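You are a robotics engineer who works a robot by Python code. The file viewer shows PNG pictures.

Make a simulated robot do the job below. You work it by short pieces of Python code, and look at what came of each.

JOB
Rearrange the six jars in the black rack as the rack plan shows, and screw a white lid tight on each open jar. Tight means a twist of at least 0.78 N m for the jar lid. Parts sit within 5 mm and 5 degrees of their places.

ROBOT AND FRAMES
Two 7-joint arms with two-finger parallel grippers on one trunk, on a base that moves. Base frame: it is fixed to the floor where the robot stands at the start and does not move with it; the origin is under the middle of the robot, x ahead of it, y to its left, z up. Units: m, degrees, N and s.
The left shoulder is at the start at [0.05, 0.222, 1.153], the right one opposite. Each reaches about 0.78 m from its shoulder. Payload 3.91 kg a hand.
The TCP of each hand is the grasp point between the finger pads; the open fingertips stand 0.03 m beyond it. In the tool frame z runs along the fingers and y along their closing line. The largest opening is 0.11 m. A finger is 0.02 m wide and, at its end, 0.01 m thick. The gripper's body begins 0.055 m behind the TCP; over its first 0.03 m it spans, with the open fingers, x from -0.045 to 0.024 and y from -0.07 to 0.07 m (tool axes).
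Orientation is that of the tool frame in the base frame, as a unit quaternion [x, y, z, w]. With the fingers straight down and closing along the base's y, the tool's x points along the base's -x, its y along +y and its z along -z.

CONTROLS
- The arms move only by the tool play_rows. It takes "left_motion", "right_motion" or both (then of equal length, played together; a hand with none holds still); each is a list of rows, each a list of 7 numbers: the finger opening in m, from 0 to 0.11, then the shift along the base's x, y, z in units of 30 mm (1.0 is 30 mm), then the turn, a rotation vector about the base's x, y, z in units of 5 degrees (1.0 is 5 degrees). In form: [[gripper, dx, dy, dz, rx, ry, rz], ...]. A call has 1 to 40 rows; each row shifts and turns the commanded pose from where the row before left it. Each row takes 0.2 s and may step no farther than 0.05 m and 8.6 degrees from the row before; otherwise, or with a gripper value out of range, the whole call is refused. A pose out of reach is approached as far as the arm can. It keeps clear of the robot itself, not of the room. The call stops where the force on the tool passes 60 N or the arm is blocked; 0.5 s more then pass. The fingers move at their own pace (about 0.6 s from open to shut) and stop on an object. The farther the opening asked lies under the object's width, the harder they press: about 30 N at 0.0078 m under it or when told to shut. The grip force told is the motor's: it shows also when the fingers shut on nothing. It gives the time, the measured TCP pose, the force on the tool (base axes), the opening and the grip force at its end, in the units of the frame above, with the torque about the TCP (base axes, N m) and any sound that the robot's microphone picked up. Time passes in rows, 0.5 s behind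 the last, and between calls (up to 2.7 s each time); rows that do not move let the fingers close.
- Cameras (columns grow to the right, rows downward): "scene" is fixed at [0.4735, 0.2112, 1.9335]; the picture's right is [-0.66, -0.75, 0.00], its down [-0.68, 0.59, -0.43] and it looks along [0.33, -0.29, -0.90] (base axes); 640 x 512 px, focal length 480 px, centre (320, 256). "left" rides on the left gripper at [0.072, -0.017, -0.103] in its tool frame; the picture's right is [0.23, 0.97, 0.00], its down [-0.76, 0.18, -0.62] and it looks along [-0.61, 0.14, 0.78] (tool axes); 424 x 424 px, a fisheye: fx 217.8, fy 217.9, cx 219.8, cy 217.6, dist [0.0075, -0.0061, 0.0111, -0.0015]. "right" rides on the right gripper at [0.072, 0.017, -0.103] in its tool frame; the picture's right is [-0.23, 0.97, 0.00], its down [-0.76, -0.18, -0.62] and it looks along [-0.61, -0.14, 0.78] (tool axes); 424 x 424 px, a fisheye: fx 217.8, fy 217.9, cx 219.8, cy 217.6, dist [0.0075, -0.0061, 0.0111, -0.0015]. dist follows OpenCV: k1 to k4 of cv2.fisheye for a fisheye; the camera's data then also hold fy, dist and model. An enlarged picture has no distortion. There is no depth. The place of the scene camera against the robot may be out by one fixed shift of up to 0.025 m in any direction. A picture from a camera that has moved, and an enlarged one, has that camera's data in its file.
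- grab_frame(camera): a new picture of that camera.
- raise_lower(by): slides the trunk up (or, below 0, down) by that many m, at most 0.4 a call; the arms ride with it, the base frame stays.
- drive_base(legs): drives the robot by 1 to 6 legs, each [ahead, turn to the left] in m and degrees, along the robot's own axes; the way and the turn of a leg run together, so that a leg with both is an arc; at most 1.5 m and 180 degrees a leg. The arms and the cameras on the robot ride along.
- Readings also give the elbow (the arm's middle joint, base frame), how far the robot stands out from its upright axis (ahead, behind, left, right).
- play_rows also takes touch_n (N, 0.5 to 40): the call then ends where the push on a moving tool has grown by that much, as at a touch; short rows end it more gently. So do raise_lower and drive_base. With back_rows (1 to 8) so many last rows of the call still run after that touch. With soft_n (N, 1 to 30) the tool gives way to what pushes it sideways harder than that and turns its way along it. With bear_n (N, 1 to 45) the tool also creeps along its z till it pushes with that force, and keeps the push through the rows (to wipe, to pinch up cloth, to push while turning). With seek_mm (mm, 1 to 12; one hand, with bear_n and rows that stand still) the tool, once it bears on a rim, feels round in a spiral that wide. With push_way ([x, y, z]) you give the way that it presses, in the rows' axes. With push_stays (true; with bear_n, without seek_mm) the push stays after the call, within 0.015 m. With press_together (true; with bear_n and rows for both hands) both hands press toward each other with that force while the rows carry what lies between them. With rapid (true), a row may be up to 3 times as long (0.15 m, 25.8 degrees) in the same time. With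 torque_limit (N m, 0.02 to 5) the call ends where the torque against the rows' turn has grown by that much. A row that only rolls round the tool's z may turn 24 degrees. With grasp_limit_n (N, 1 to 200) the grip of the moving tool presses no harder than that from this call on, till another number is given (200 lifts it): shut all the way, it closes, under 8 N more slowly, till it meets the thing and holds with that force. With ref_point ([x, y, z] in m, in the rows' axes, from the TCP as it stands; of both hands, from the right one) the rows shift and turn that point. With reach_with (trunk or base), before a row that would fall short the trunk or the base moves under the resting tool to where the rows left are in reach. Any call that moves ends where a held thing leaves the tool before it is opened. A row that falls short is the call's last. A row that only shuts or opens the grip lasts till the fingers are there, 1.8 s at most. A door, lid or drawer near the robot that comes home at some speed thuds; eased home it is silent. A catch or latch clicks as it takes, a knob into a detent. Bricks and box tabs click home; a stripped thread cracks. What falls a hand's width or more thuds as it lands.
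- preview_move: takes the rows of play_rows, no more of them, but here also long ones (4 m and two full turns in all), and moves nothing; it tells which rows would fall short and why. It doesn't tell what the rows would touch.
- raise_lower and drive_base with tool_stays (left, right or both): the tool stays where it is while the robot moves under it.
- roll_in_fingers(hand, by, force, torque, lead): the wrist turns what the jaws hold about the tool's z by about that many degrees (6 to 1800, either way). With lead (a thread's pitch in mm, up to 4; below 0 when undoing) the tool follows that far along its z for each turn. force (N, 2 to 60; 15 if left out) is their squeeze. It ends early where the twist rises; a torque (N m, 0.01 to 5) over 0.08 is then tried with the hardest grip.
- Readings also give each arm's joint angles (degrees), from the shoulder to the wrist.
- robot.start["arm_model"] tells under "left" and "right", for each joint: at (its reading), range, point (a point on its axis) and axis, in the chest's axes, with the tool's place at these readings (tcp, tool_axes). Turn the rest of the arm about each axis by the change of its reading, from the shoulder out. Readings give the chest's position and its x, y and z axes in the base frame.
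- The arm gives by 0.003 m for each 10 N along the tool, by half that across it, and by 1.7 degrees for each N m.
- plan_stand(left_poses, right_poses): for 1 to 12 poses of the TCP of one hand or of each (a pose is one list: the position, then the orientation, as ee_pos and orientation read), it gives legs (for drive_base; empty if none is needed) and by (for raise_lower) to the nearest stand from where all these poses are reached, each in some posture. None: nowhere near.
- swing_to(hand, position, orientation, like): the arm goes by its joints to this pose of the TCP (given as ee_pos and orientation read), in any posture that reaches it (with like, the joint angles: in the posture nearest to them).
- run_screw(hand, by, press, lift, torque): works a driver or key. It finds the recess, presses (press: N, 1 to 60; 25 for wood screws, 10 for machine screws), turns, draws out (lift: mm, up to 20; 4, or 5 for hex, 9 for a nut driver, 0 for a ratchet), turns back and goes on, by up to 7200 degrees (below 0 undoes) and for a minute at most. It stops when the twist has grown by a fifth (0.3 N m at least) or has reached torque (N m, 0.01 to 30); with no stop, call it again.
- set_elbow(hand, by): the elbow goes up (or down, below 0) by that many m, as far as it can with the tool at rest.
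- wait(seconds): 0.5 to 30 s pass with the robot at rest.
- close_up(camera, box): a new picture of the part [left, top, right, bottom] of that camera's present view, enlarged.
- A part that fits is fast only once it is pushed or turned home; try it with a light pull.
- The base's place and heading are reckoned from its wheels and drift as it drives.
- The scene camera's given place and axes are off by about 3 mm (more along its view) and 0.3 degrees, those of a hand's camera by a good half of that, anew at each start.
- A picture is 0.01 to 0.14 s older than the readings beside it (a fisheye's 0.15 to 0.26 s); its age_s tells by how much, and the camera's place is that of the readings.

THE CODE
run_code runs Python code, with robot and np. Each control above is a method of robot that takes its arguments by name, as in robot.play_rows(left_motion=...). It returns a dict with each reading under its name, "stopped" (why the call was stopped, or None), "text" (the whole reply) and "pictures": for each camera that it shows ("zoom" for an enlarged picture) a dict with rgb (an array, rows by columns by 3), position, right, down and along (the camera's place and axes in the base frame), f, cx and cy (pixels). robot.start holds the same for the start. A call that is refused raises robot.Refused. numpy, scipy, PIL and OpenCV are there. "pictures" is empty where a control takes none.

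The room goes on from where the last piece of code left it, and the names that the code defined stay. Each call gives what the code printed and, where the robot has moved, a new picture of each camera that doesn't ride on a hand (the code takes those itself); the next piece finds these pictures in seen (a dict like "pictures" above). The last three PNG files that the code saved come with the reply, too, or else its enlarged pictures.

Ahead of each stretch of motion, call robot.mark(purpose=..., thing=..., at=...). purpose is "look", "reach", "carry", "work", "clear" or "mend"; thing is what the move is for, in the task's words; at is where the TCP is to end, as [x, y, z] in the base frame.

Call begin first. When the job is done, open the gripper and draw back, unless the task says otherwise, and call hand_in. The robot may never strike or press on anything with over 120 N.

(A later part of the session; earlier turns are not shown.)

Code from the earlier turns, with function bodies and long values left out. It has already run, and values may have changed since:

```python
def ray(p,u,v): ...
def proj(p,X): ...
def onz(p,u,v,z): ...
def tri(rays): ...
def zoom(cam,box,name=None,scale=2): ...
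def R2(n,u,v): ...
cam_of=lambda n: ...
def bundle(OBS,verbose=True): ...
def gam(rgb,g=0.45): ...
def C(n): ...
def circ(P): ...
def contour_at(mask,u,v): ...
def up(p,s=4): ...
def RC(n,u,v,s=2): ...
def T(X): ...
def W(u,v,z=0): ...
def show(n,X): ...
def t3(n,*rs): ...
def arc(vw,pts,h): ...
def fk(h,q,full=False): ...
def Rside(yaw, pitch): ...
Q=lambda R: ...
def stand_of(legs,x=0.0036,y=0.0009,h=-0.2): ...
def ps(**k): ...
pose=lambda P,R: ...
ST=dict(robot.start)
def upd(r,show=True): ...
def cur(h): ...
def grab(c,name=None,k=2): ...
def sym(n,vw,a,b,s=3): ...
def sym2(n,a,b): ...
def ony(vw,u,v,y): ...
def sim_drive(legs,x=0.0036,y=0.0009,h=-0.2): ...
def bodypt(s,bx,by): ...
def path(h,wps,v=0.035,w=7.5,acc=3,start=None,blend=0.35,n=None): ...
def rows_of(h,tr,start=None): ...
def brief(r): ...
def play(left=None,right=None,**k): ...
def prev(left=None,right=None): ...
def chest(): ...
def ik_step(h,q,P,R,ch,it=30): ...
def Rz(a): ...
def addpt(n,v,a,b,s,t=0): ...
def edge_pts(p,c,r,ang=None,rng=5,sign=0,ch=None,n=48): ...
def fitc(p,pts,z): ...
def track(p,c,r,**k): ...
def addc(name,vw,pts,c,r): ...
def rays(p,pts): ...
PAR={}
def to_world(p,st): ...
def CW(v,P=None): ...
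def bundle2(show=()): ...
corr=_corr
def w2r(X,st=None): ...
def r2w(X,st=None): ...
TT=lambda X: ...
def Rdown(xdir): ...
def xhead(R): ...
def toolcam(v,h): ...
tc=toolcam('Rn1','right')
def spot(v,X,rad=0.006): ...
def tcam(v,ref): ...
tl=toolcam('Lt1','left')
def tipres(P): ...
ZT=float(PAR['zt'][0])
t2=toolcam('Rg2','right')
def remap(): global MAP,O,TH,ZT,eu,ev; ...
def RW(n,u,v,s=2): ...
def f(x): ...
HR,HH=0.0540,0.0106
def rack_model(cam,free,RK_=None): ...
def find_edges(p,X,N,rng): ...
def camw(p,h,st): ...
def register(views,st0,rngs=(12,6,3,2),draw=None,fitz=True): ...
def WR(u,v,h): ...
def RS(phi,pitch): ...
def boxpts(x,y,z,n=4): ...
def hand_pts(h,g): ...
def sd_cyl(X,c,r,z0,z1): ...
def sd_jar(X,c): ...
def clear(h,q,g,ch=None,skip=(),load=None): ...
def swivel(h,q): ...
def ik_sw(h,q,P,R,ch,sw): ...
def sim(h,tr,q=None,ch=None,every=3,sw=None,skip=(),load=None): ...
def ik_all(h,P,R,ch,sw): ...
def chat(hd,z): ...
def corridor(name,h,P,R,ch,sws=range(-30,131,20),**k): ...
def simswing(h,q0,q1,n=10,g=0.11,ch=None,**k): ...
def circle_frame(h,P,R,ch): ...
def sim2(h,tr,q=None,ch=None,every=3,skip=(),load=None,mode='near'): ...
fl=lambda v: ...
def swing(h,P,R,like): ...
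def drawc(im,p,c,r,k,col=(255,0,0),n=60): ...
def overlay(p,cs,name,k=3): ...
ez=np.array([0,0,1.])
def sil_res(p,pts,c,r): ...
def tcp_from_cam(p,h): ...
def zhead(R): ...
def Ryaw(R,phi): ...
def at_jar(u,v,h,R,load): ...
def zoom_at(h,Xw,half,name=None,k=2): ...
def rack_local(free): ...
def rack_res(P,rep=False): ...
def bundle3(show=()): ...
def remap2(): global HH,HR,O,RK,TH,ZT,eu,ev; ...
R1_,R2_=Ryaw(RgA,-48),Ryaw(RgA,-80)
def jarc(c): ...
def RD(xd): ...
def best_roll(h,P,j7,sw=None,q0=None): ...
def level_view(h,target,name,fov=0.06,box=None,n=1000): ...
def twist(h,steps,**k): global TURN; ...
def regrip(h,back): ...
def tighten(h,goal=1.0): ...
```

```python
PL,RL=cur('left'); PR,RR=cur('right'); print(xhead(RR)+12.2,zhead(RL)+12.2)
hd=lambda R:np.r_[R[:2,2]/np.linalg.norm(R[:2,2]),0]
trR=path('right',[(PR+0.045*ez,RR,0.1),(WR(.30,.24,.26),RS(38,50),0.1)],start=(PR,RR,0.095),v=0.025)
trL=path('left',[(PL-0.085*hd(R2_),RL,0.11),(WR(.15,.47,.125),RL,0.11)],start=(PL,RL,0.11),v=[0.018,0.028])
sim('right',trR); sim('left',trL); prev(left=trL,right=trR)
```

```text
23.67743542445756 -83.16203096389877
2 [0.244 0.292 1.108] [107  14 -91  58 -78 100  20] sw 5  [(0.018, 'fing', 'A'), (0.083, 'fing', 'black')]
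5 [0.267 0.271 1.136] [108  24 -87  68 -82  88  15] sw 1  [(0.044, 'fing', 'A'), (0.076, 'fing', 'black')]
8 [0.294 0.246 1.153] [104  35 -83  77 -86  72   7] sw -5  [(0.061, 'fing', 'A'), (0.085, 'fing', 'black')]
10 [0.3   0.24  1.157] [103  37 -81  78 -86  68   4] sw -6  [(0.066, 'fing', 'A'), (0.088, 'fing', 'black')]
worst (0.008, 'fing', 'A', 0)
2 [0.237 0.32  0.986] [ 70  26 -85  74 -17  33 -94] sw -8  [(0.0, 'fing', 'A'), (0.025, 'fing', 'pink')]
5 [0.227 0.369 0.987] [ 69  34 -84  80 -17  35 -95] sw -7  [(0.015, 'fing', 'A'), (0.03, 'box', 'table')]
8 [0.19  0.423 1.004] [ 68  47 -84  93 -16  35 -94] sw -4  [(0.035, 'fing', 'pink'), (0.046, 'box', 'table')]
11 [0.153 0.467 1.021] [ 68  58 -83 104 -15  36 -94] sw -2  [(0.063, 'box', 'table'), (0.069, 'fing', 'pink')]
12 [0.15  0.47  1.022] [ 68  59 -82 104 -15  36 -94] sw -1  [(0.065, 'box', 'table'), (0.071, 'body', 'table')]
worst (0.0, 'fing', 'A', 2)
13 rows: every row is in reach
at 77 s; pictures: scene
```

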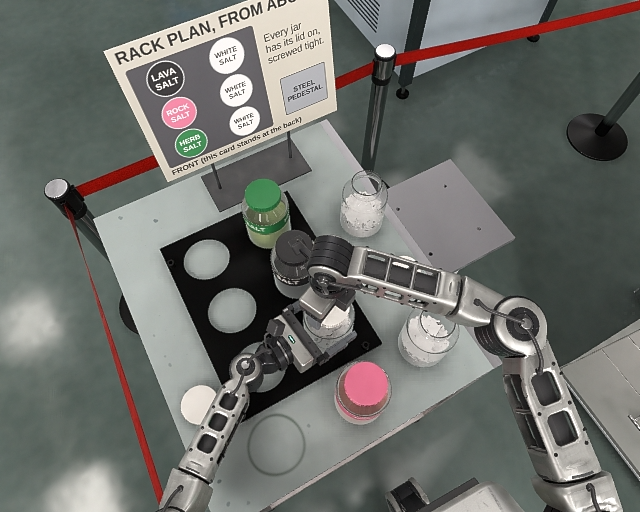

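```python
robot.mark(purpose='clear',thing='closed jar of white salt',at=fl(WR(.30,.24,.26)))
r=play(left=[(PL,RL,0.0),(PL,RL,0.11)],right=[(PR,RR,0.092),(PR,RR,0.092)])
PL,RL=cur('left'); PR,RR=cur('right')
trR=path('right',[(PR+0.05*ez,RR,0.095),(WR(.30,.24,.26),RS(38,50),0.1)],v=0.025)
trL=path('left',[(PL-0.09*hd(RL),RL,0.11),(WR(.15,.47,.125),RL,0.11)],v=[0.018,0.028])
if ST['left_finger_gap']>0.108 and ST['right_finger_gap']>0.085:
    r=play(left=trL,right=trR)
    if r['stopped'] is None:
        robot.mark(purpose='reach',thing='lava salt jar',at=fl(w2r(MAP['RM'])+0.163*ez))
        r=upd(robot.drive_base(legs=[[0,25]],tool_stays='right'),False); brief(r); print(r['robot x, y, heading'])
pl=grab('left','Lx'); pr=grab('right','Rx')
```

```text
t 79.3 stopped None chest [0.1822, 0.179, 1.1546]
  left [ 0.6909 -0.0246  0.9847] T [0.2413 0.295  0.9847] F [0.7, -0.6, -0.4] M [0.0, -0.02, -0.02] gap 0.1098 0.1 
     q [69.7, 21.8, -85.3, 72.6, -17.4, 28.6, -93.6] elb T [0.0231 0.6958 1.0585]
  right [ 0.6917 -0.0263  1.076 ] T [0.2425 0.2935 1.076 ] F [-0.4, -0.2, -0.6] M [-0.01, 0.0, -0.04] gap 0.0919 0.1 
     q [104.0, 14.5, -92.4, 60.9, -78.7, 98.0, 24.0] elb T [0.032  0.103  1.2268]
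  > left_mean force: [0.06, -0.03, -1.78]
  > right_mean force: [-0.25, -0.07, 0.06]
  > left joints allow a turn about the tool's z of: [100.0, -310.0]
  > right joints allow a turn about the tool's z of: [150.0, -190.0]
  > stops so far: 1
t 82.4 stopped None chest [0.1821, 0.179, 1.1543]
  left [0.6391 0.1666 1.0225] T [0.1501 0.4708 1.0225] F [0.6, -0.6, 0.4] M [0.0, 0.01, 0.05] gap 0.1098 0.1 
     q [67.5, 60.1, -82.0, 106.1, -15.2, 33.5, -93.2] elb T [-0.0875  0.8552  1.0929]
  right [ 0.737  -0.0909  1.1572] T [0.3005 0.24   1.1572] F [0.3, -0.4, 0.4] M [-0.02, -0.02, 0.01] gap 0.1009 0.1 
     q [102.4, 36.8, -80.8, 78.0, -86.3, 68.3, 4.0] elb T [-0.014  -0.002   1.2089]
  > left joints allow a turn about the tool's z of: [110.0, -310.0]
  > right joints allow a turn about the tool's z of: [170.0, -170.0]
  > stops so far: 1
t 86.7 stopped None chest [0.1821, 0.179, 1.1545]
  left [0.6009 0.3597 1.0233] T [0.0717 0.6514 1.0233] F [0.5, -0.2, 0.0] M [0.0, 0.01, 0.01] gap 0.1098 0.1 
     q [67.0, 60.1, -81.4, 106.1, -15.8, 33.7, -92.7] elb T [-0.3031  0.8994  1.0927]
  right [ 0.7354 -0.0937  1.158 ] T [0.2995 0.2369 1.158 ] F [0.9, 0.2, 0.1] M [0.01, 0.03, -0.04] gap 0.1009 0.0 
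     q [104.6, 77.9, -78.1, 102.6, -89.1, 75.2, 11.8] elb T [ 0.0212 -0.0248  1.1788]
  > stops so far: 1
[0.1819, 0.1795, 11.6]
at 87 s; pictures: scene, Lx.png, Rx.png
```

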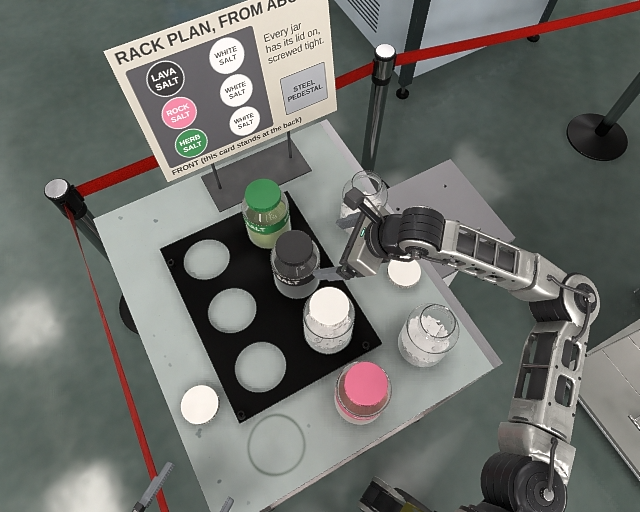

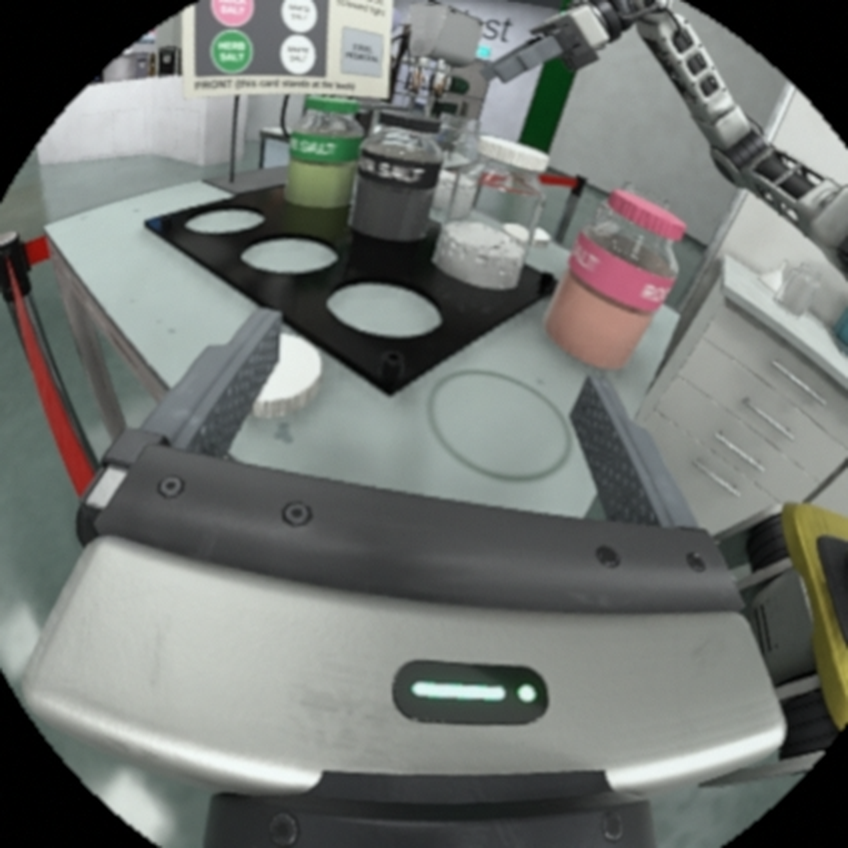

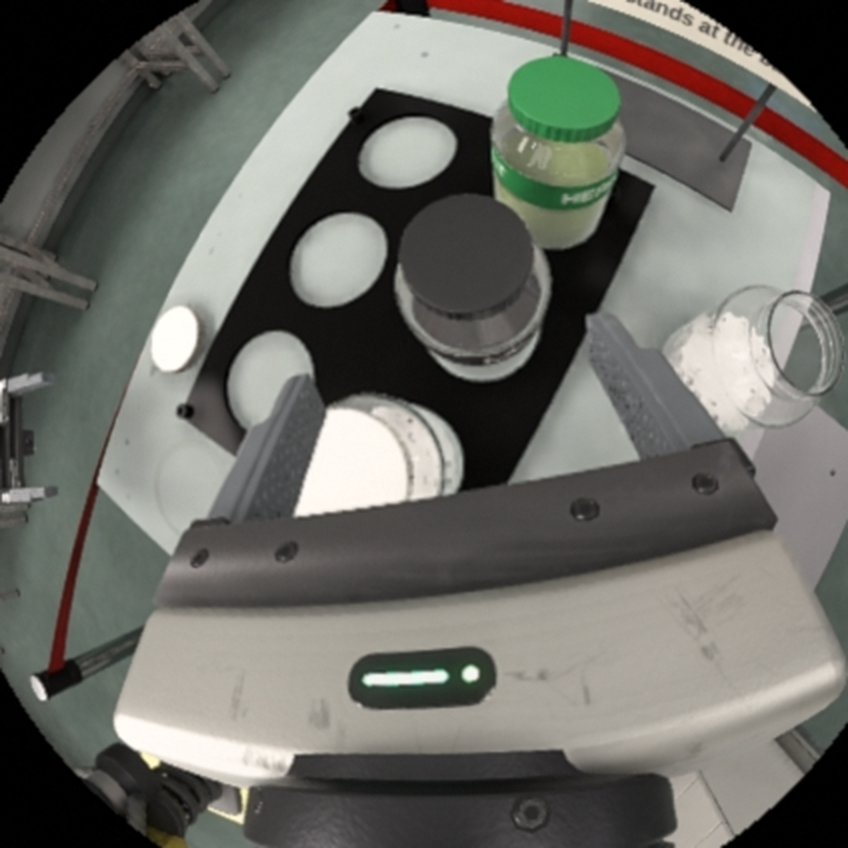

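```python
stR=register([(pr,'right')],PAR['st3']); stR=register([(zoom('right',[105,40,240,200]),'right'),(zoom('right',[240,80,335,240]),'right')],stR,rngs=(5,3,2))
stL=register([(pl,'left')],PAR['st3']); stL=register([(zoom('left',[70,90,180,170]),'left'),(zoom('left',[150,120,285,205]),'left')],stL,rngs=(5,3,2))
PAR['st4']=stR[:3]; PAR['st5']=stL[:3]; STAND=4
print('L-R at RF',w2r(MAP['RF'],5)-w2r(MAP['RF'],4))
c,A=chest(); print(TT(c),TT(c+A@[.05,-.2222,0]),TT(c+A@[.05,.2222,0]))
pz=camw(zoom('right',[190,90,280,165]),'right',stR); pg=camw(zoom('right',[245,22,318,80]),'right',stR)
for h in(.163,.165):
    print('black',h,track(pz,MAP['RM']+h*ez,.0377,rng=8,sign=0)[1:],'green',track(pg,MAP['RB']+h*ez,.0377,rng=8,sign=1,ch=[-1,1,0])[1:])
    print('   scene',arc('b',[(265,565),(295,495),(375,464),(450,490),(482,560),(450,630),(375,657),(300,630)],h)[0],track(C('b'),MAP['RB']+h*ez,.0377,sign=1,ch=[-1,1,0],rng=5)[1:3])
print(MAP['RM'],MAP['RB'])
ps_=corr(zoom_at('scene',MAP['RF']+.14*ez,48),PAR['scene']); print('A lid',track(ps_,MAP['RF']+.164*ez,.0379,sign=1)[1]-MAP['RF'])
zoom('left',[235,0,335,60],'hand',2);
```

```text
reg [0.0002 0.0049 0.0109 0.0025] +- [0.0003 0.0003 0.0013 0.0003] n 193 inl 188 med 0.15
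reg [0.0004 0.0059 0.0095 0.0015] +- [0.0001 0.0002 0.0006 0.0002] n 181 inl 175 med 0.15
reg [ 0.0006  0.0088  0.0137 -0.0013] +- [0.0003 0.0006 0.0018 0.0005] n 211 inl 148 med 0.24
reg [ 0.001   0.0084  0.0121 -0.0011] +- [0.0001 0.0002 0.0005 0.0001] n 222 inl 185 med 0.23
L-R at RF [-0.0008 -0.0025  0.    ]
[-0.2995  0.3856  1.1545] [-0.1627  0.2034  1.1545] [-0.3451  0.6087  1.1545]
black 0.163 (array([ 0.8319, -0.0548,  1.06  ]), np.float64(0.037808096007518006), np.float64(0.0002353728205042555)) green (array([ 0.9735, -0.0858,  1.06  ]), np.float64(0.037948734579153806), np.float64(0.0002853405242072292))
   scene [ 0.8327 -0.0562] (array([ 0.9731, -0.0858,  1.06  ]), np.float64(0.03807236865827159))
black 0.165 (array([ 0.831 , -0.0553,  1.062 ]), np.float64(0.03747473495126809), np.float64(0.0002340465827477089)) green (array([ 0.9715, -0.086 ,  1.062 ]), np.float64(0.037566882536228335), np.float64(0.00030802318836618754))
   scene [ 0.8319 -0.0556] (array([ 0.972 , -0.0851,  1.062 ]), np.float64(0.037994026670876216))
[ 0.8325 -0.0556  0.897 ] [ 0.9735 -0.0861  0.897 ]
A lid [-0.0003  0.0003  0.164 ]
at 87 s; pictures: hand.png
```

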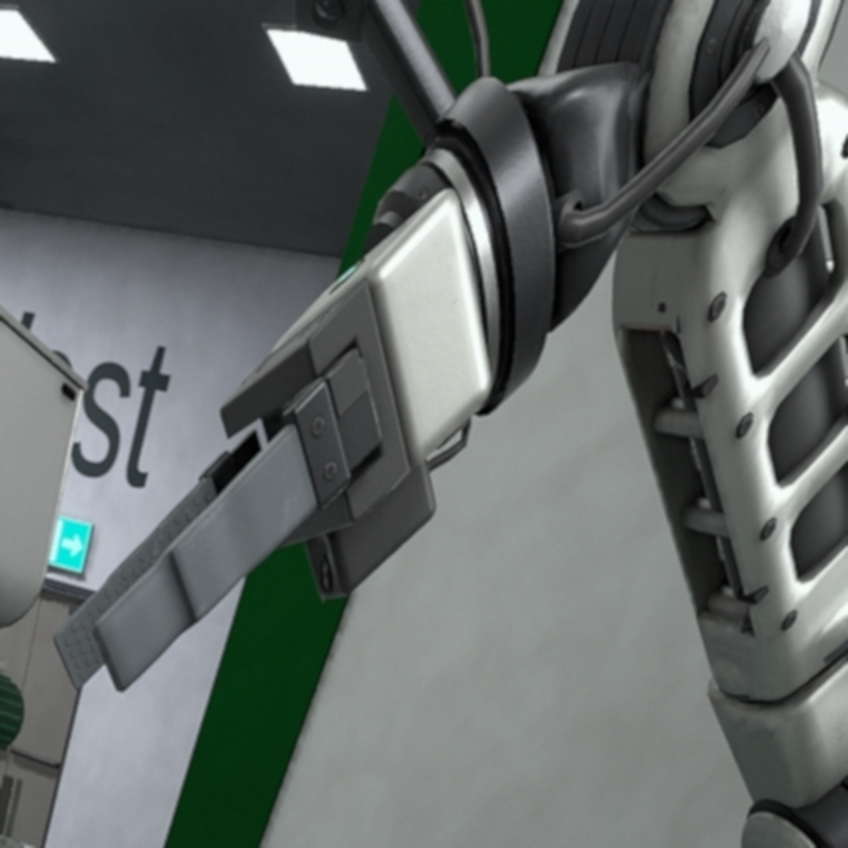

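```python
def hand_pts(h,g):
    cy=-0.017 if h=='left' else 0.017; an=np.linspace(0,6.28,16)
    return dict(body=boxpts((-.025,.025),(-.074,.074),(-.112,-.055)),box=boxpts((-.053,-.024),(-.024,.024),(-.098,-.048)),cam=boxpts((.06,.10),(cy-.02,cy+.02),(-.135,-.095)),
      flange=np.concatenate([np.c_[.045*np.cos(an),.045*np.sin(an),0*an+z] for z in(-.112,-.135)]),
      fing=np.r_[boxpts((-.01,.01),(g/2,g/2+.011),(0,.03),3),boxpts((-.01,.01),(-g/2-.011,-g/2),(0,.03),3),boxpts((-.012,.012),(g/2,g/2+.02),(-.055,0),3),boxpts((-.012,.012),(-g/2-.02,-g/2),(-.055,0),3)])
HL=0.1558
def lid_tcp(Xw,R,off=0.010,dh=0): return w2r(np.r_[Xw[:2],ZT])+(HL+dh)*ez-off*R[:,2]
Rk=RS(45,32); Pk=lid_tcp(MAP['RM'],Rk,0.012)
tr1=path('right',[(Pk+0.035*ez-0.025*hd(Rk),Rk,0.1),(Pk,Rk,0.098)],v=[0.025,0.014])
Rp_=RS(20,32); Pp=lid_tcp(MAP['LB'],Rp_,0.012,0.02)
tr2=path('right',[(Pk+0.035*ez,Rk,0),(lid_tcp(W(.395,.41),RS(38,32),.012,.04),RS(38,32),0),(Pp+0.008*ez,Rp_,0),(Pp,Rp_,0)],start=(Pk,Rk,0),v=[0.012,0.028,0.028,0.01])
tr3=path('right',[(Pp-0.022*ez,Rp_,0)],start=tr2[-1],v=0.01,acc=1)
q=sim('right',tr1,every=2); LOADK=Rk.T@(w2r(MAP['RM'])-Pk)
sim('right',tr2+tr3,q,skip=('black',),load=LOADK,every=2); prev(right=tr1+tr2+tr3)
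```

```text
1 [0.311 0.246 1.147] [102  79 -79 103 -90  69  10] sw -13  [(0.056, 'fing', 'A'), (0.072, 'fing', 'black')]
3 [0.341 0.259 1.116] [ 96  80 -82 101 -89  52   4] sw -8  [(0.035, 'fing', 'black'), (0.044, 'fing', 'A')]
5 [0.365 0.271 1.087] [ 90  78 -84  97 -87  39  -2] sw -4  [(0.012, 'fing', 'black'), (0.033, 'fing', 'A')]
7 [0.376 0.282 1.066] [ 88  75 -85  95 -88  35  -3] sw -2  [(0.011, 'fing', 'black'), (0.012, 'body', 'A')]
9 [0.38  0.286 1.059] [ 87  74 -86  94 -88  34  -3] sw -2  [(0.006, 'body', 'A'), (0.01, 'fing', 'black')]
worst (0.006, 'body', 'A', 9)
1 [0.38  0.286 1.067] [ 88  74 -85  94 -88  35  -3] sw -2  [(0.013, 'body', 'A'), (0.028, 'fing', 'A')]
3 [0.38  0.289 1.086] [ 90  74 -84  93 -89  38  -1] sw -4  [(0.032, 'body', 'A'), (0.04, 'box', 'A')]
5 [0.382 0.322 1.096] [ 92  69 -85  94 -97  39  10] sw -4  [(0.033, 'box', 'A'), (0.044, 'load', 'green')]
7 [0.386 0.374 1.098] [  93   61  -86   93 -110   42   26] sw -3  [(0.043, 'box', 'A'), (0.057, 'elbow', 'C')]
9 [0.41  0.41  1.097] [  93   52  -87   86 -117   44   35] sw -3  [(0.046, 'elbow', 'C'), (0.055, 'upper', 'C')]
11 [0.457 0.43  1.093] [  93   41  -88   70 -120   44   37] sw -2  [(0.046, 'elbow', 'C'), (0.053, 'load', 'green')]
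13 [0.503 0.447 1.088] [  93   29  -88   49 -119   42   34] sw -2  [(0.05, 'elbow', 'C'), (0.055, 'fing', 'green')]
15 [0.522 0.453 1.081] [  92   22  -87   37 -117   40   30] sw -3  [(0.051, 'body', 'green'), (0.054, 'elbow', 'pink')]
17 [0.522 0.453 1.075] [  91   22  -87   37 -118   39   31] sw -3  [(0.048, 'body', 'green'), (0.052, 'elbow', 'pink')]
19 [0.522 0.453 1.061] [  90   22  -88   37 -119   38   32] sw -2  [(0.044, 'body', 'green'), (0.046, 'elbow', 'pink')]
20 [0.522 0.453 1.057] [  90   22  -88   37 -119   38   32] sw -2  [(0.043, 'body', 'green'), (0.045, 'elbow', 'pink')]
worst (0.008, 'body', 'A', 0)
31 rows: every row is in reach
at 87 s; pictures: scene
```

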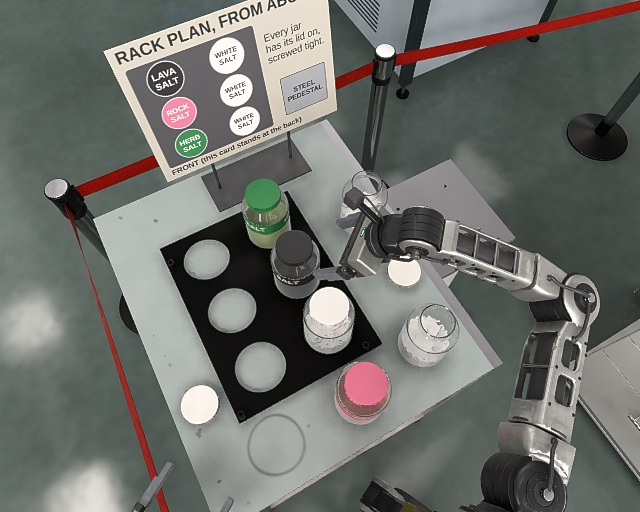

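```python
PK=34
Rk=RS(75,PK); Pk=lid_tcp(MAP['RM'],Rk,0.012)
tr1=path('right',[(Pk+0.04*ez-0.025*hd(Rk),Rk,0.1),(Pk,Rk,0.098)],v=[0.025,0.014])
Rp_=RS(21,PK); Pp=lid_tcp(MAP['LB'],Rp_,0.012,0.021)
tr2=path('right',[(Pk+0.04*ez,Rk,0),(lid_tcp(W(.405,.41),RS(50,PK),.012,.045),RS(50,PK),0),(Pp+0.008*ez,Rp_,0),(Pp,Rp_,0)],start=(Pk,Rk,0),v=[0.012,0.028,0.028,0.01])
tr3=path('right',[(Pp-0.022*ez,Rp_,0)],start=tr2[-1],v=0.01,acc=1)
q=sim('right',tr1,every=2); LOADK=Rk.T@(w2r(MAP['RM'])-Pk)
sim('right',tr2+tr3,q,skip=('black',),load=LOADK,every=2); prev(right=tr1+tr2+tr3)
```

```text
1 [0.31  0.244 1.151] [103  78 -78 100 -86  71   5] sw -14  [(0.06, 'fing', 'A'), (0.075, 'fing', 'black')]
3 [0.336 0.249 1.131] [ 97  77 -79  91 -73  63 -17] sw -12  [(0.045, 'fing', 'A'), (0.046, 'fing', 'black')]
5 [0.364 0.256 1.11 ] [ 91  72 -78  77 -57  62 -44] sw -10  [(0.024, 'fing', 'black'), (0.039, 'fing', 'A')]
7 [0.38  0.266 1.088] [ 87  67 -77  67 -50  65 -58] sw -9  [(0.012, 'fing', 'black'), (0.035, 'fing', 'A')]
9 [0.383 0.279 1.067] [ 84  65 -77  67 -49  62 -60] sw -8  [(0.011, 'fing', 'black'), (0.032, 'box', 'black')]
11 [0.385 0.283 1.059] [ 83  65 -77  66 -49  61 -60] sw -7  [(0.009, 'fing', 'black'), (0.025, 'box', 'black')]
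worst (0.009, 'fing', 'black', 11)
1 [0.385 0.283 1.067] [ 84  65 -77  66 -50  62 -59] sw -8  [(0.037, 'fing', 'A'), (0.037, 'body', 'A')]
3 [0.385 0.284 1.087] [ 87  64 -77  66 -51  63 -57] sw -9  [(0.04, 'load', 'green'), (0.042, 'fing', 'A')]
5 [0.388 0.31  1.1  ] [ 90  63 -79  71 -56  57 -46] sw -9  [(0.04, 'load', 'green'), (0.047, 'load', 'A')]
7 [0.394 0.361 1.103] [ 94  60 -86  79 -71  45 -22] sw -5  [(0.05, 'load', 'green'), (0.057, 'elbow', 'C')]
9 [0.413 0.404 1.102] [ 99  52 -93  78 -89  39   4] sw 0  [(0.059, 'load', 'green'), (0.062, 'elbow', 'C')]
11 [0.458 0.427 1.097] [  99   42  -97   66 -100   38   20] sw 5  [(0.051, 'load', 'green'), (0.055, 'fing', 'green')]
13 [0.503 0.446 1.09 ] [  98   28  -99   47 -104   38   27] sw 7  [(0.055, 'body', 'green'), (0.056, 'load', 'green')]
15 [0.522 0.453 1.082] [  96   21  -98   33 -103   38   26] sw 8  [(0.051, 'body', 'green'), (0.058, 'fing', 'green')]
17 [0.522 0.453 1.077] [  95   21  -99   34 -103   37   26] sw 8  [(0.048, 'body', 'green'), (0.056, 'fing', 'green')]
19 [0.522 0.453 1.062] [  94   21  -99   34 -104   36   28] sw 8  [(0.043, 'body', 'green'), (0.052, 'fing', 'green')]
20 [0.522 0.453 1.058] [  94   21  -99   34 -104   36   28] sw 9  [(0.042, 'body', 'green'), (0.052, 'fing', 'green')]
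worst (0.036, 'body', 'A', 0)
33 rows: every row is in reach
at 87 s; pictures: scene
```

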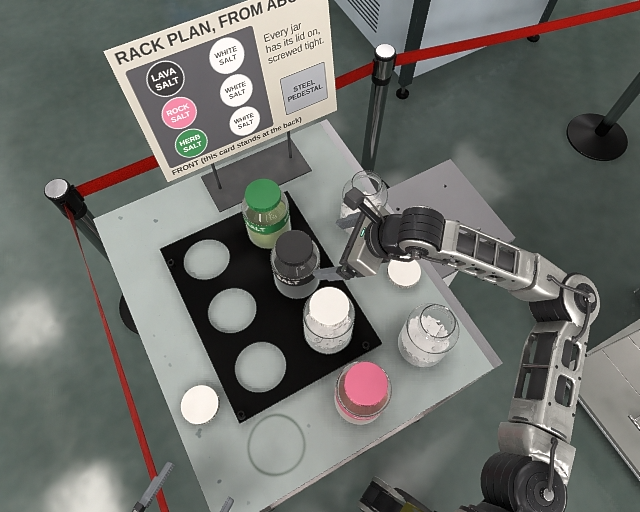

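```python
robot.mark(purpose='reach',thing='lava salt jar',at=fl(Pk))
r=play(right=tr1)
TCR={k:np.mean([x[k] for x in(tc,t2)],0) for k in('position','right','down','along')}
def lid_in_hand(h,ch=None,sign=0,name=None,off=0.012,ang=np.r_[-60:61:5,125:236:5]):
    """centre of a lid's top in tool axes (camera fixed to the tool), the lid taken as level"""
    P,R=cur(h); p=zoom(h,[150,125,300,270]); ref=corr(tl if h=='left' else tc,PAR[h]); p=dict(p); p['position']=P+R@ref['position']
    for k in('right','down','along'): p[k]=R@ref[k]
    c0=P+off*R[:,2]+0.0077*ez; pts,c,r_,sd=track(p,c0,0.0378,sign=sign,ch=ch,ang=xhead(R)+ang,rng=14)
    c=p['position']+(c-p['position'])*0.0377/r_
    if name: overlay(p,[(c,0.0377)],name,2)
    print('lid: off from plan',c-c0,'tool',R.T@(c-P),'r',round(r_,4),'sd',round(sd,5),len(pts)); return c
c=lid_in_hand('right',name='ov')
```

```text
t 89.4 stopped None chest [0.1821, 0.1791, 1.1545]
  left [0.6008 0.3599 1.0232] T [0.0691 0.6542 1.0232] F [-0.3, 0.2, -0.7] M [0.01, 0.0, -0.02] gap 0.1098 0.1 
     q [66.9, 60.1, -81.4, 106.1, -15.8, 33.7, -92.7] elb T [-0.3076  0.8991  1.0927]
  right [ 0.8271 -0.0706  1.058 ] T [0.3846 0.2841 1.058 ] F [-0.7, -0.8, 0.3] M [0.01, 0.01, 0.01] gap 0.0978 0.0 
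     q [81.7, 64.2, -74.5, 66.1, -50.6, 61.7, -59.8] elb T [0.0794 0.0267 1.1375]
  > right joints allow a turn about the tool's z of: [240.0, -110.0]
  > stops so far: 1
lid: off from plan [-0.0018  0.0014  0.0007] tool [ 0.0072 -0.0022  0.0076] r 0.0379 sd 0.00019 35
at 89 s; pictures: scene, ov.png
```

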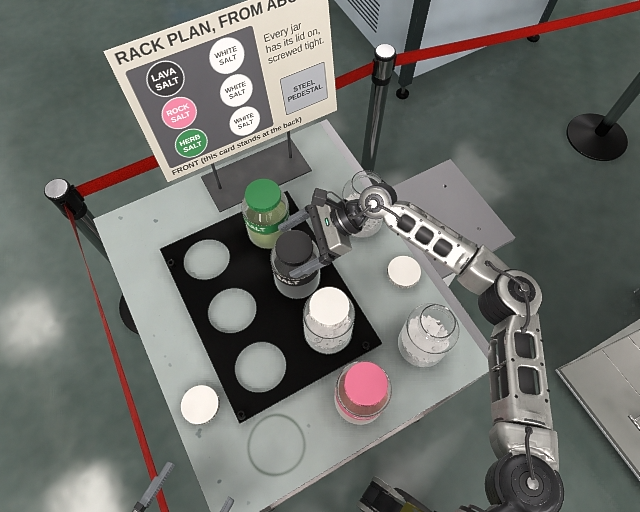

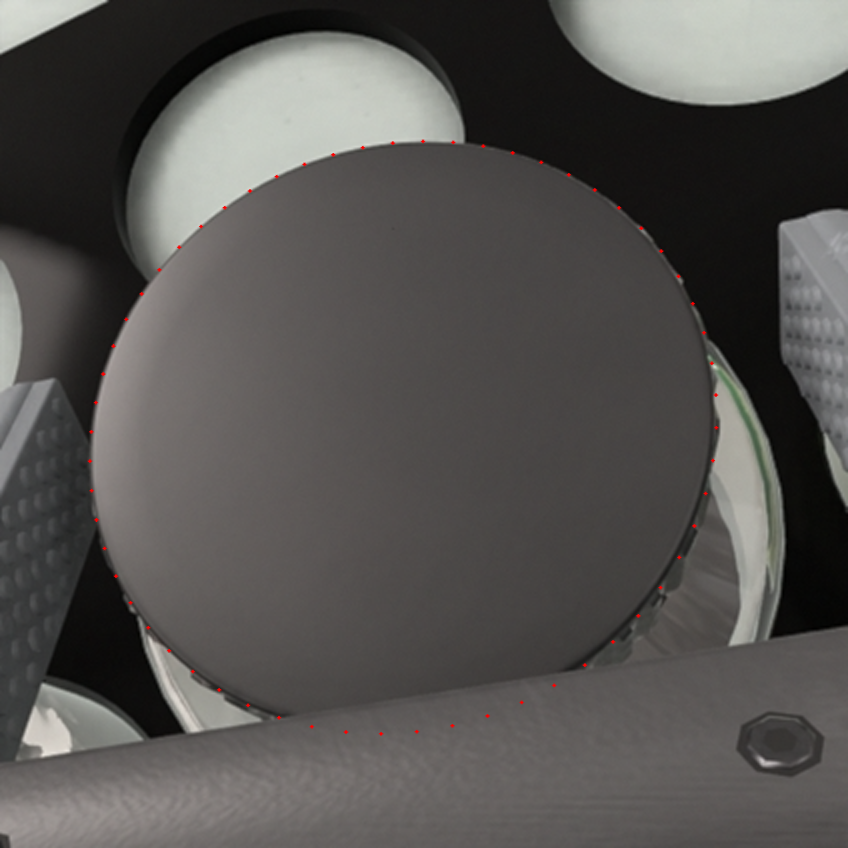

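```python
def close_on(h,c):
    P,R=cur(h); dy=(R.T@(c-P))[1]*R[:,1]
    return play(**{h:[(P+dy,R,0.088),(P+dy,R,0.0)]})
r=close_on('right',c); c=lid_in_hand('right'); Pg,Rg=cur('right'); TOPK=Rg.T@(c-Pg); zg=Pg[2]
def over(Xw,R,dh): P=w2r(np.r_[Xw[:2],ZT])-R@TOPK; P[2]=zg+dh; return P
Rm_,Rp_=Ryaw(Rg,50),Ryaw(Rg,21)
tr2=path('right',[(Pg+0.04*ez,Rg,0),(over(W(.405,.41),Rm_,.045),Rm_,0),(over(MAP['LB'],Rp_,.03),Rp_,0),(over(MAP['LB'],Rp_,.022),Rp_,0)],v=[0.012,0.026,0.026,0.01])
def hover_check(h,hole,ch=None,sign=0,ang=np.arange(0,360,5)):
    P,R=cur(h); c=lid_in_hand(h,ch=ch,sign=sign); hh=c[2]-ZT
    p=corr(zoom_at('scene',MAP[hole]+.11*ez,48),PAR['scene']); pts,cs,r_,sd=track(p,MAP[hole]+(0.1635+P[2]-zg)*ez,.0379,ch=ch,sign=sign,ang=ang,rng=12)
    print('rise',round(P[2]-zg,4),'kin off',(r2w(c)-MAP[hole])[:2],'scene off',(cs-MAP[hole])[:2],'r',round(r_,4),'sd',round(sd,5),'tilt',np.degrees(R@Rg.T@ez)[:2])
    overlay(p,[(cs,r_),(MAP[hole]+HH*ez,HR)],'ov',2); return cs-MAP[hole]
if 0.072<ST['right_finger_gap']<0.078 and prev(right=tr2):
    robot.mark(purpose='carry',thing='lava salt jar',at=fl(over(MAP['LB'],Rp_,0)))
    r=play(right=tr2)
    off=hover_check('right','LB',ang=np.arange(-70,91,4))
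    pr=grab('right','Ry')
```

```text
t 90.4 stopped None chest [0.1823, 0.1789, 1.1545]
  left [0.601  0.3597 1.0232] T [0.0693 0.6541 1.0232] F [-0.8, -0.4, 0.4] M [0.01, 0.03, -0.03] gap 0.1098 0.1 
     q [66.9, 60.1, -81.4, 106.1, -15.8, 33.7, -92.7] elb T [-0.3076  0.8991  1.0927]
  right [ 0.8243 -0.0707  1.0583] T [0.3819 0.2834 1.0583] F [2.3, -1.3, -0.2] M [-0.02, 0.07, 0.0] gap 0.0752 29.8 
     q [81.6, 64.8, -74.5, 67.3, -50.9, 61.0, -59.1] elb T [0.0763 0.0246 1.1356]
  > right joints allow a turn about the tool's z of: [240.0, -110.0]
  > stops so far: 1
lid: off from plan [0.0002 0.0001 0.0014] tool [0.0076 0.0001 0.007 ] r 0.0382 sd 0.0002 36
17 rows: every row is in reach
t 92.2 stopped stopped in row 7 (right hand): the held thing left the tool; the commanded pose is now the measured one chest [0.183, 0.1804, 1.1571]
  left [0.6009 0.3597 1.0229] T [0.0692 0.6541 1.0229] F [-0.6, -0.1, 0.4] M [-0.02, 0.0, -0.03] gap 0.1098 0.1 
     q [66.4, 60.0, -81.3, 105.9, -15.7, 33.7, -93.3] elb T [-0.3066  0.9007  1.0935]
  right [ 0.8395 -0.0326  1.1007] T [0.3884 0.3239 1.1007] F [0.6, 0.1, -0.5] M [0.0, -0.01, -0.01] gap 0.0 23.2 
     q [88.7, 62.9, -78.0, 73.5, -60.2, 54.4, -41.1] elb T [0.0828 0.0341 1.1557]
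  > right joints allow a turn about the tool's z of: [220.0, -130.0]
  > stops so far: 1
  > stopped in row 7 (right hand): the held thing left the tool; the commanded pose is now the measured one
lid: off from plan [ 0.0001  0.0025 -0.0066] tool [ 0.0021 -0.0014  0.0131] r 0.0358 sd 0.0004 9
Traceback (most recent call last):
  File "code75", line 11, in hover_check
    p=corr(zoom_at('scene',MAP[hole]+.11*ez,48),PAR['scene']); pts,cs,r_,sd=track(p,MAP[hole]+(0.1635+P[2]-zg)*ez,.0379,ch=ch,sign=sign,ang=ang,rng=12)
                                                                            ~~~~~^^^^^^^^^^^^^^^^^^^^^^^^^^^^^^^^^^^^^^^^^^^^^^^^^^^^^^^^^^^^^^^^^^^^^^
  File "code23", line 35, in track
    pts=edge_pts(p,c,r,rng=rg,**k); xy,r,sd=fitc(p,pts,c[2]); c[:2]=xy
                                            ~~~~^^^^^^^^^^^^
  File "code23", line 31, in fitc
    def fitc(p,pts,z): return circ([onz(p,*q,z) for q in pts])
                              ~~~~^^^^^^^^^^^^^^^^^^^^^^^^^^^^
  File "code8", line 4, in circ
    P=np.array(P)[:,:2]; A=np.c_[2*P,np.ones(len(P))]; s=np.linalg.lstsq(A,(P**2).sum(1),rcond=None)[0]
      ~~~~~~~~~~~^^^^^^
IndexError: too many indices for array: array is 1-dimensional, but 2 were indexed
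at 92 s; pictures: scene, 218_zoom.png, 221_zoom.png, 223_zoom.png
```

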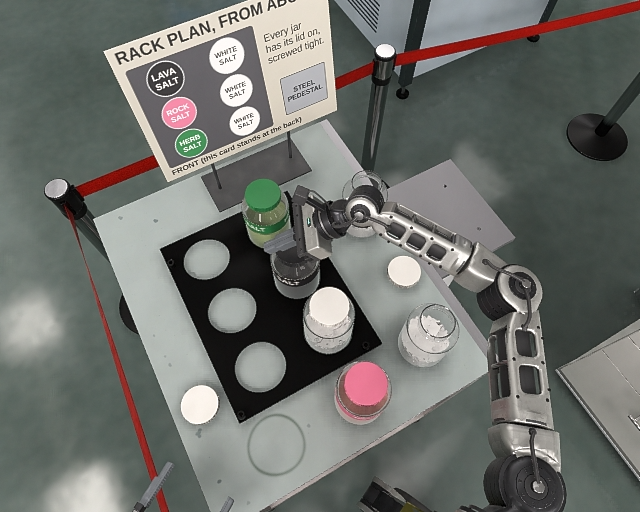

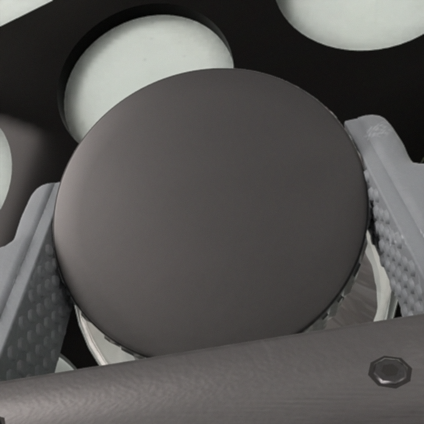

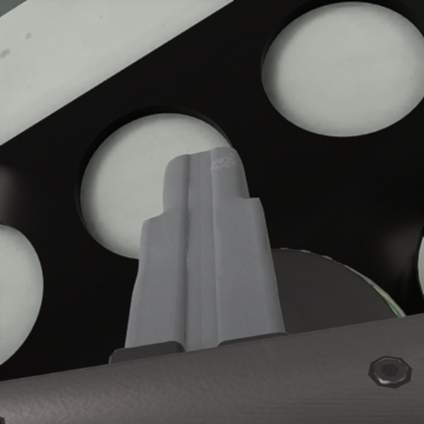

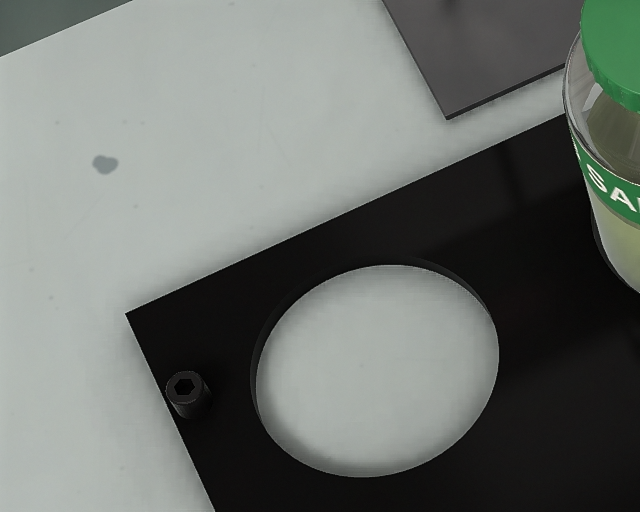

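```python
print(r['text'])
pz=camw(zoom('left',[160,15,250,130]),'left',stL); overlay(pz,[(MAP['RM']+.1635*ez,.0379),(MAP['RM']+.148*ez,.0385),(MAP['RM']+HH*ez,HR)],'ov',3)
ps_=corr(zoom_at('scene',MAP['RM']+.12*ez,48),PAR['scene']); overlay(ps_,[(MAP['RM']+.1635*ez,.0379),(MAP['RM']+HH*ez,HR)],'ov2',2)
zoom('left',[265,85,355,190],'pinkside',3);
```

```text
clock: 92.2
left_ee_pos: [0.6009, 0.3597, 1.0229]
left_orientation: [0.622, -0.422, 0.544, 0.373]
left_wrist_force: [-0.6, -0.1, 0.4]
left_wrist_torque: [-0.02, 0.0, -0.03]
left_finger_gap: 0.1098
left_finger_force: 0.1
left_joint angles: [66.4, 60.0, -81.3, 105.9, -15.7, 33.7, -93.3]
left_elbow: [0.2886, 0.6831, 1.0935]
right_ee_pos: [0.8395, -0.0326, 1.1007]
right_orientation: [0.785, 0.406, 0.415, -0.215]
right_wrist_force: [0.6, 0.1, -0.5]
right_wrist_torque: [0.0, -0.01, -0.01]
right_finger_gap: 0.0
right_finger_force: 23.2
right_joint angles: [88.7, 62.9, -78.0, 73.5, -60.2, 54.4, -41.1]
right_elbow: [0.4776, -0.248, 1.1557]
right joints allow a turn about the tool's z of: [220.0, -130.0]
trunk travel left (down, up): [-0.399, 0.084]
robot x, y, heading: [0.1819, 0.1795, 11.6]
stands out: [0.629, 0.293, 0.535, 0.539]
chest position: [0.183, 0.1804, 1.1571]
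chest axes: [[0.9799, 0.1994, 0.0], [-0.1994, 0.9799, 0.0002], [0.0001, -0.0002, 1.0]]
stops so far: 1
stopped in row 7 (right hand): the held thing left the tool; the commanded pose is now the measured one
at 92 s; pictures: ov.png, ov2.png, pinkside.png
```

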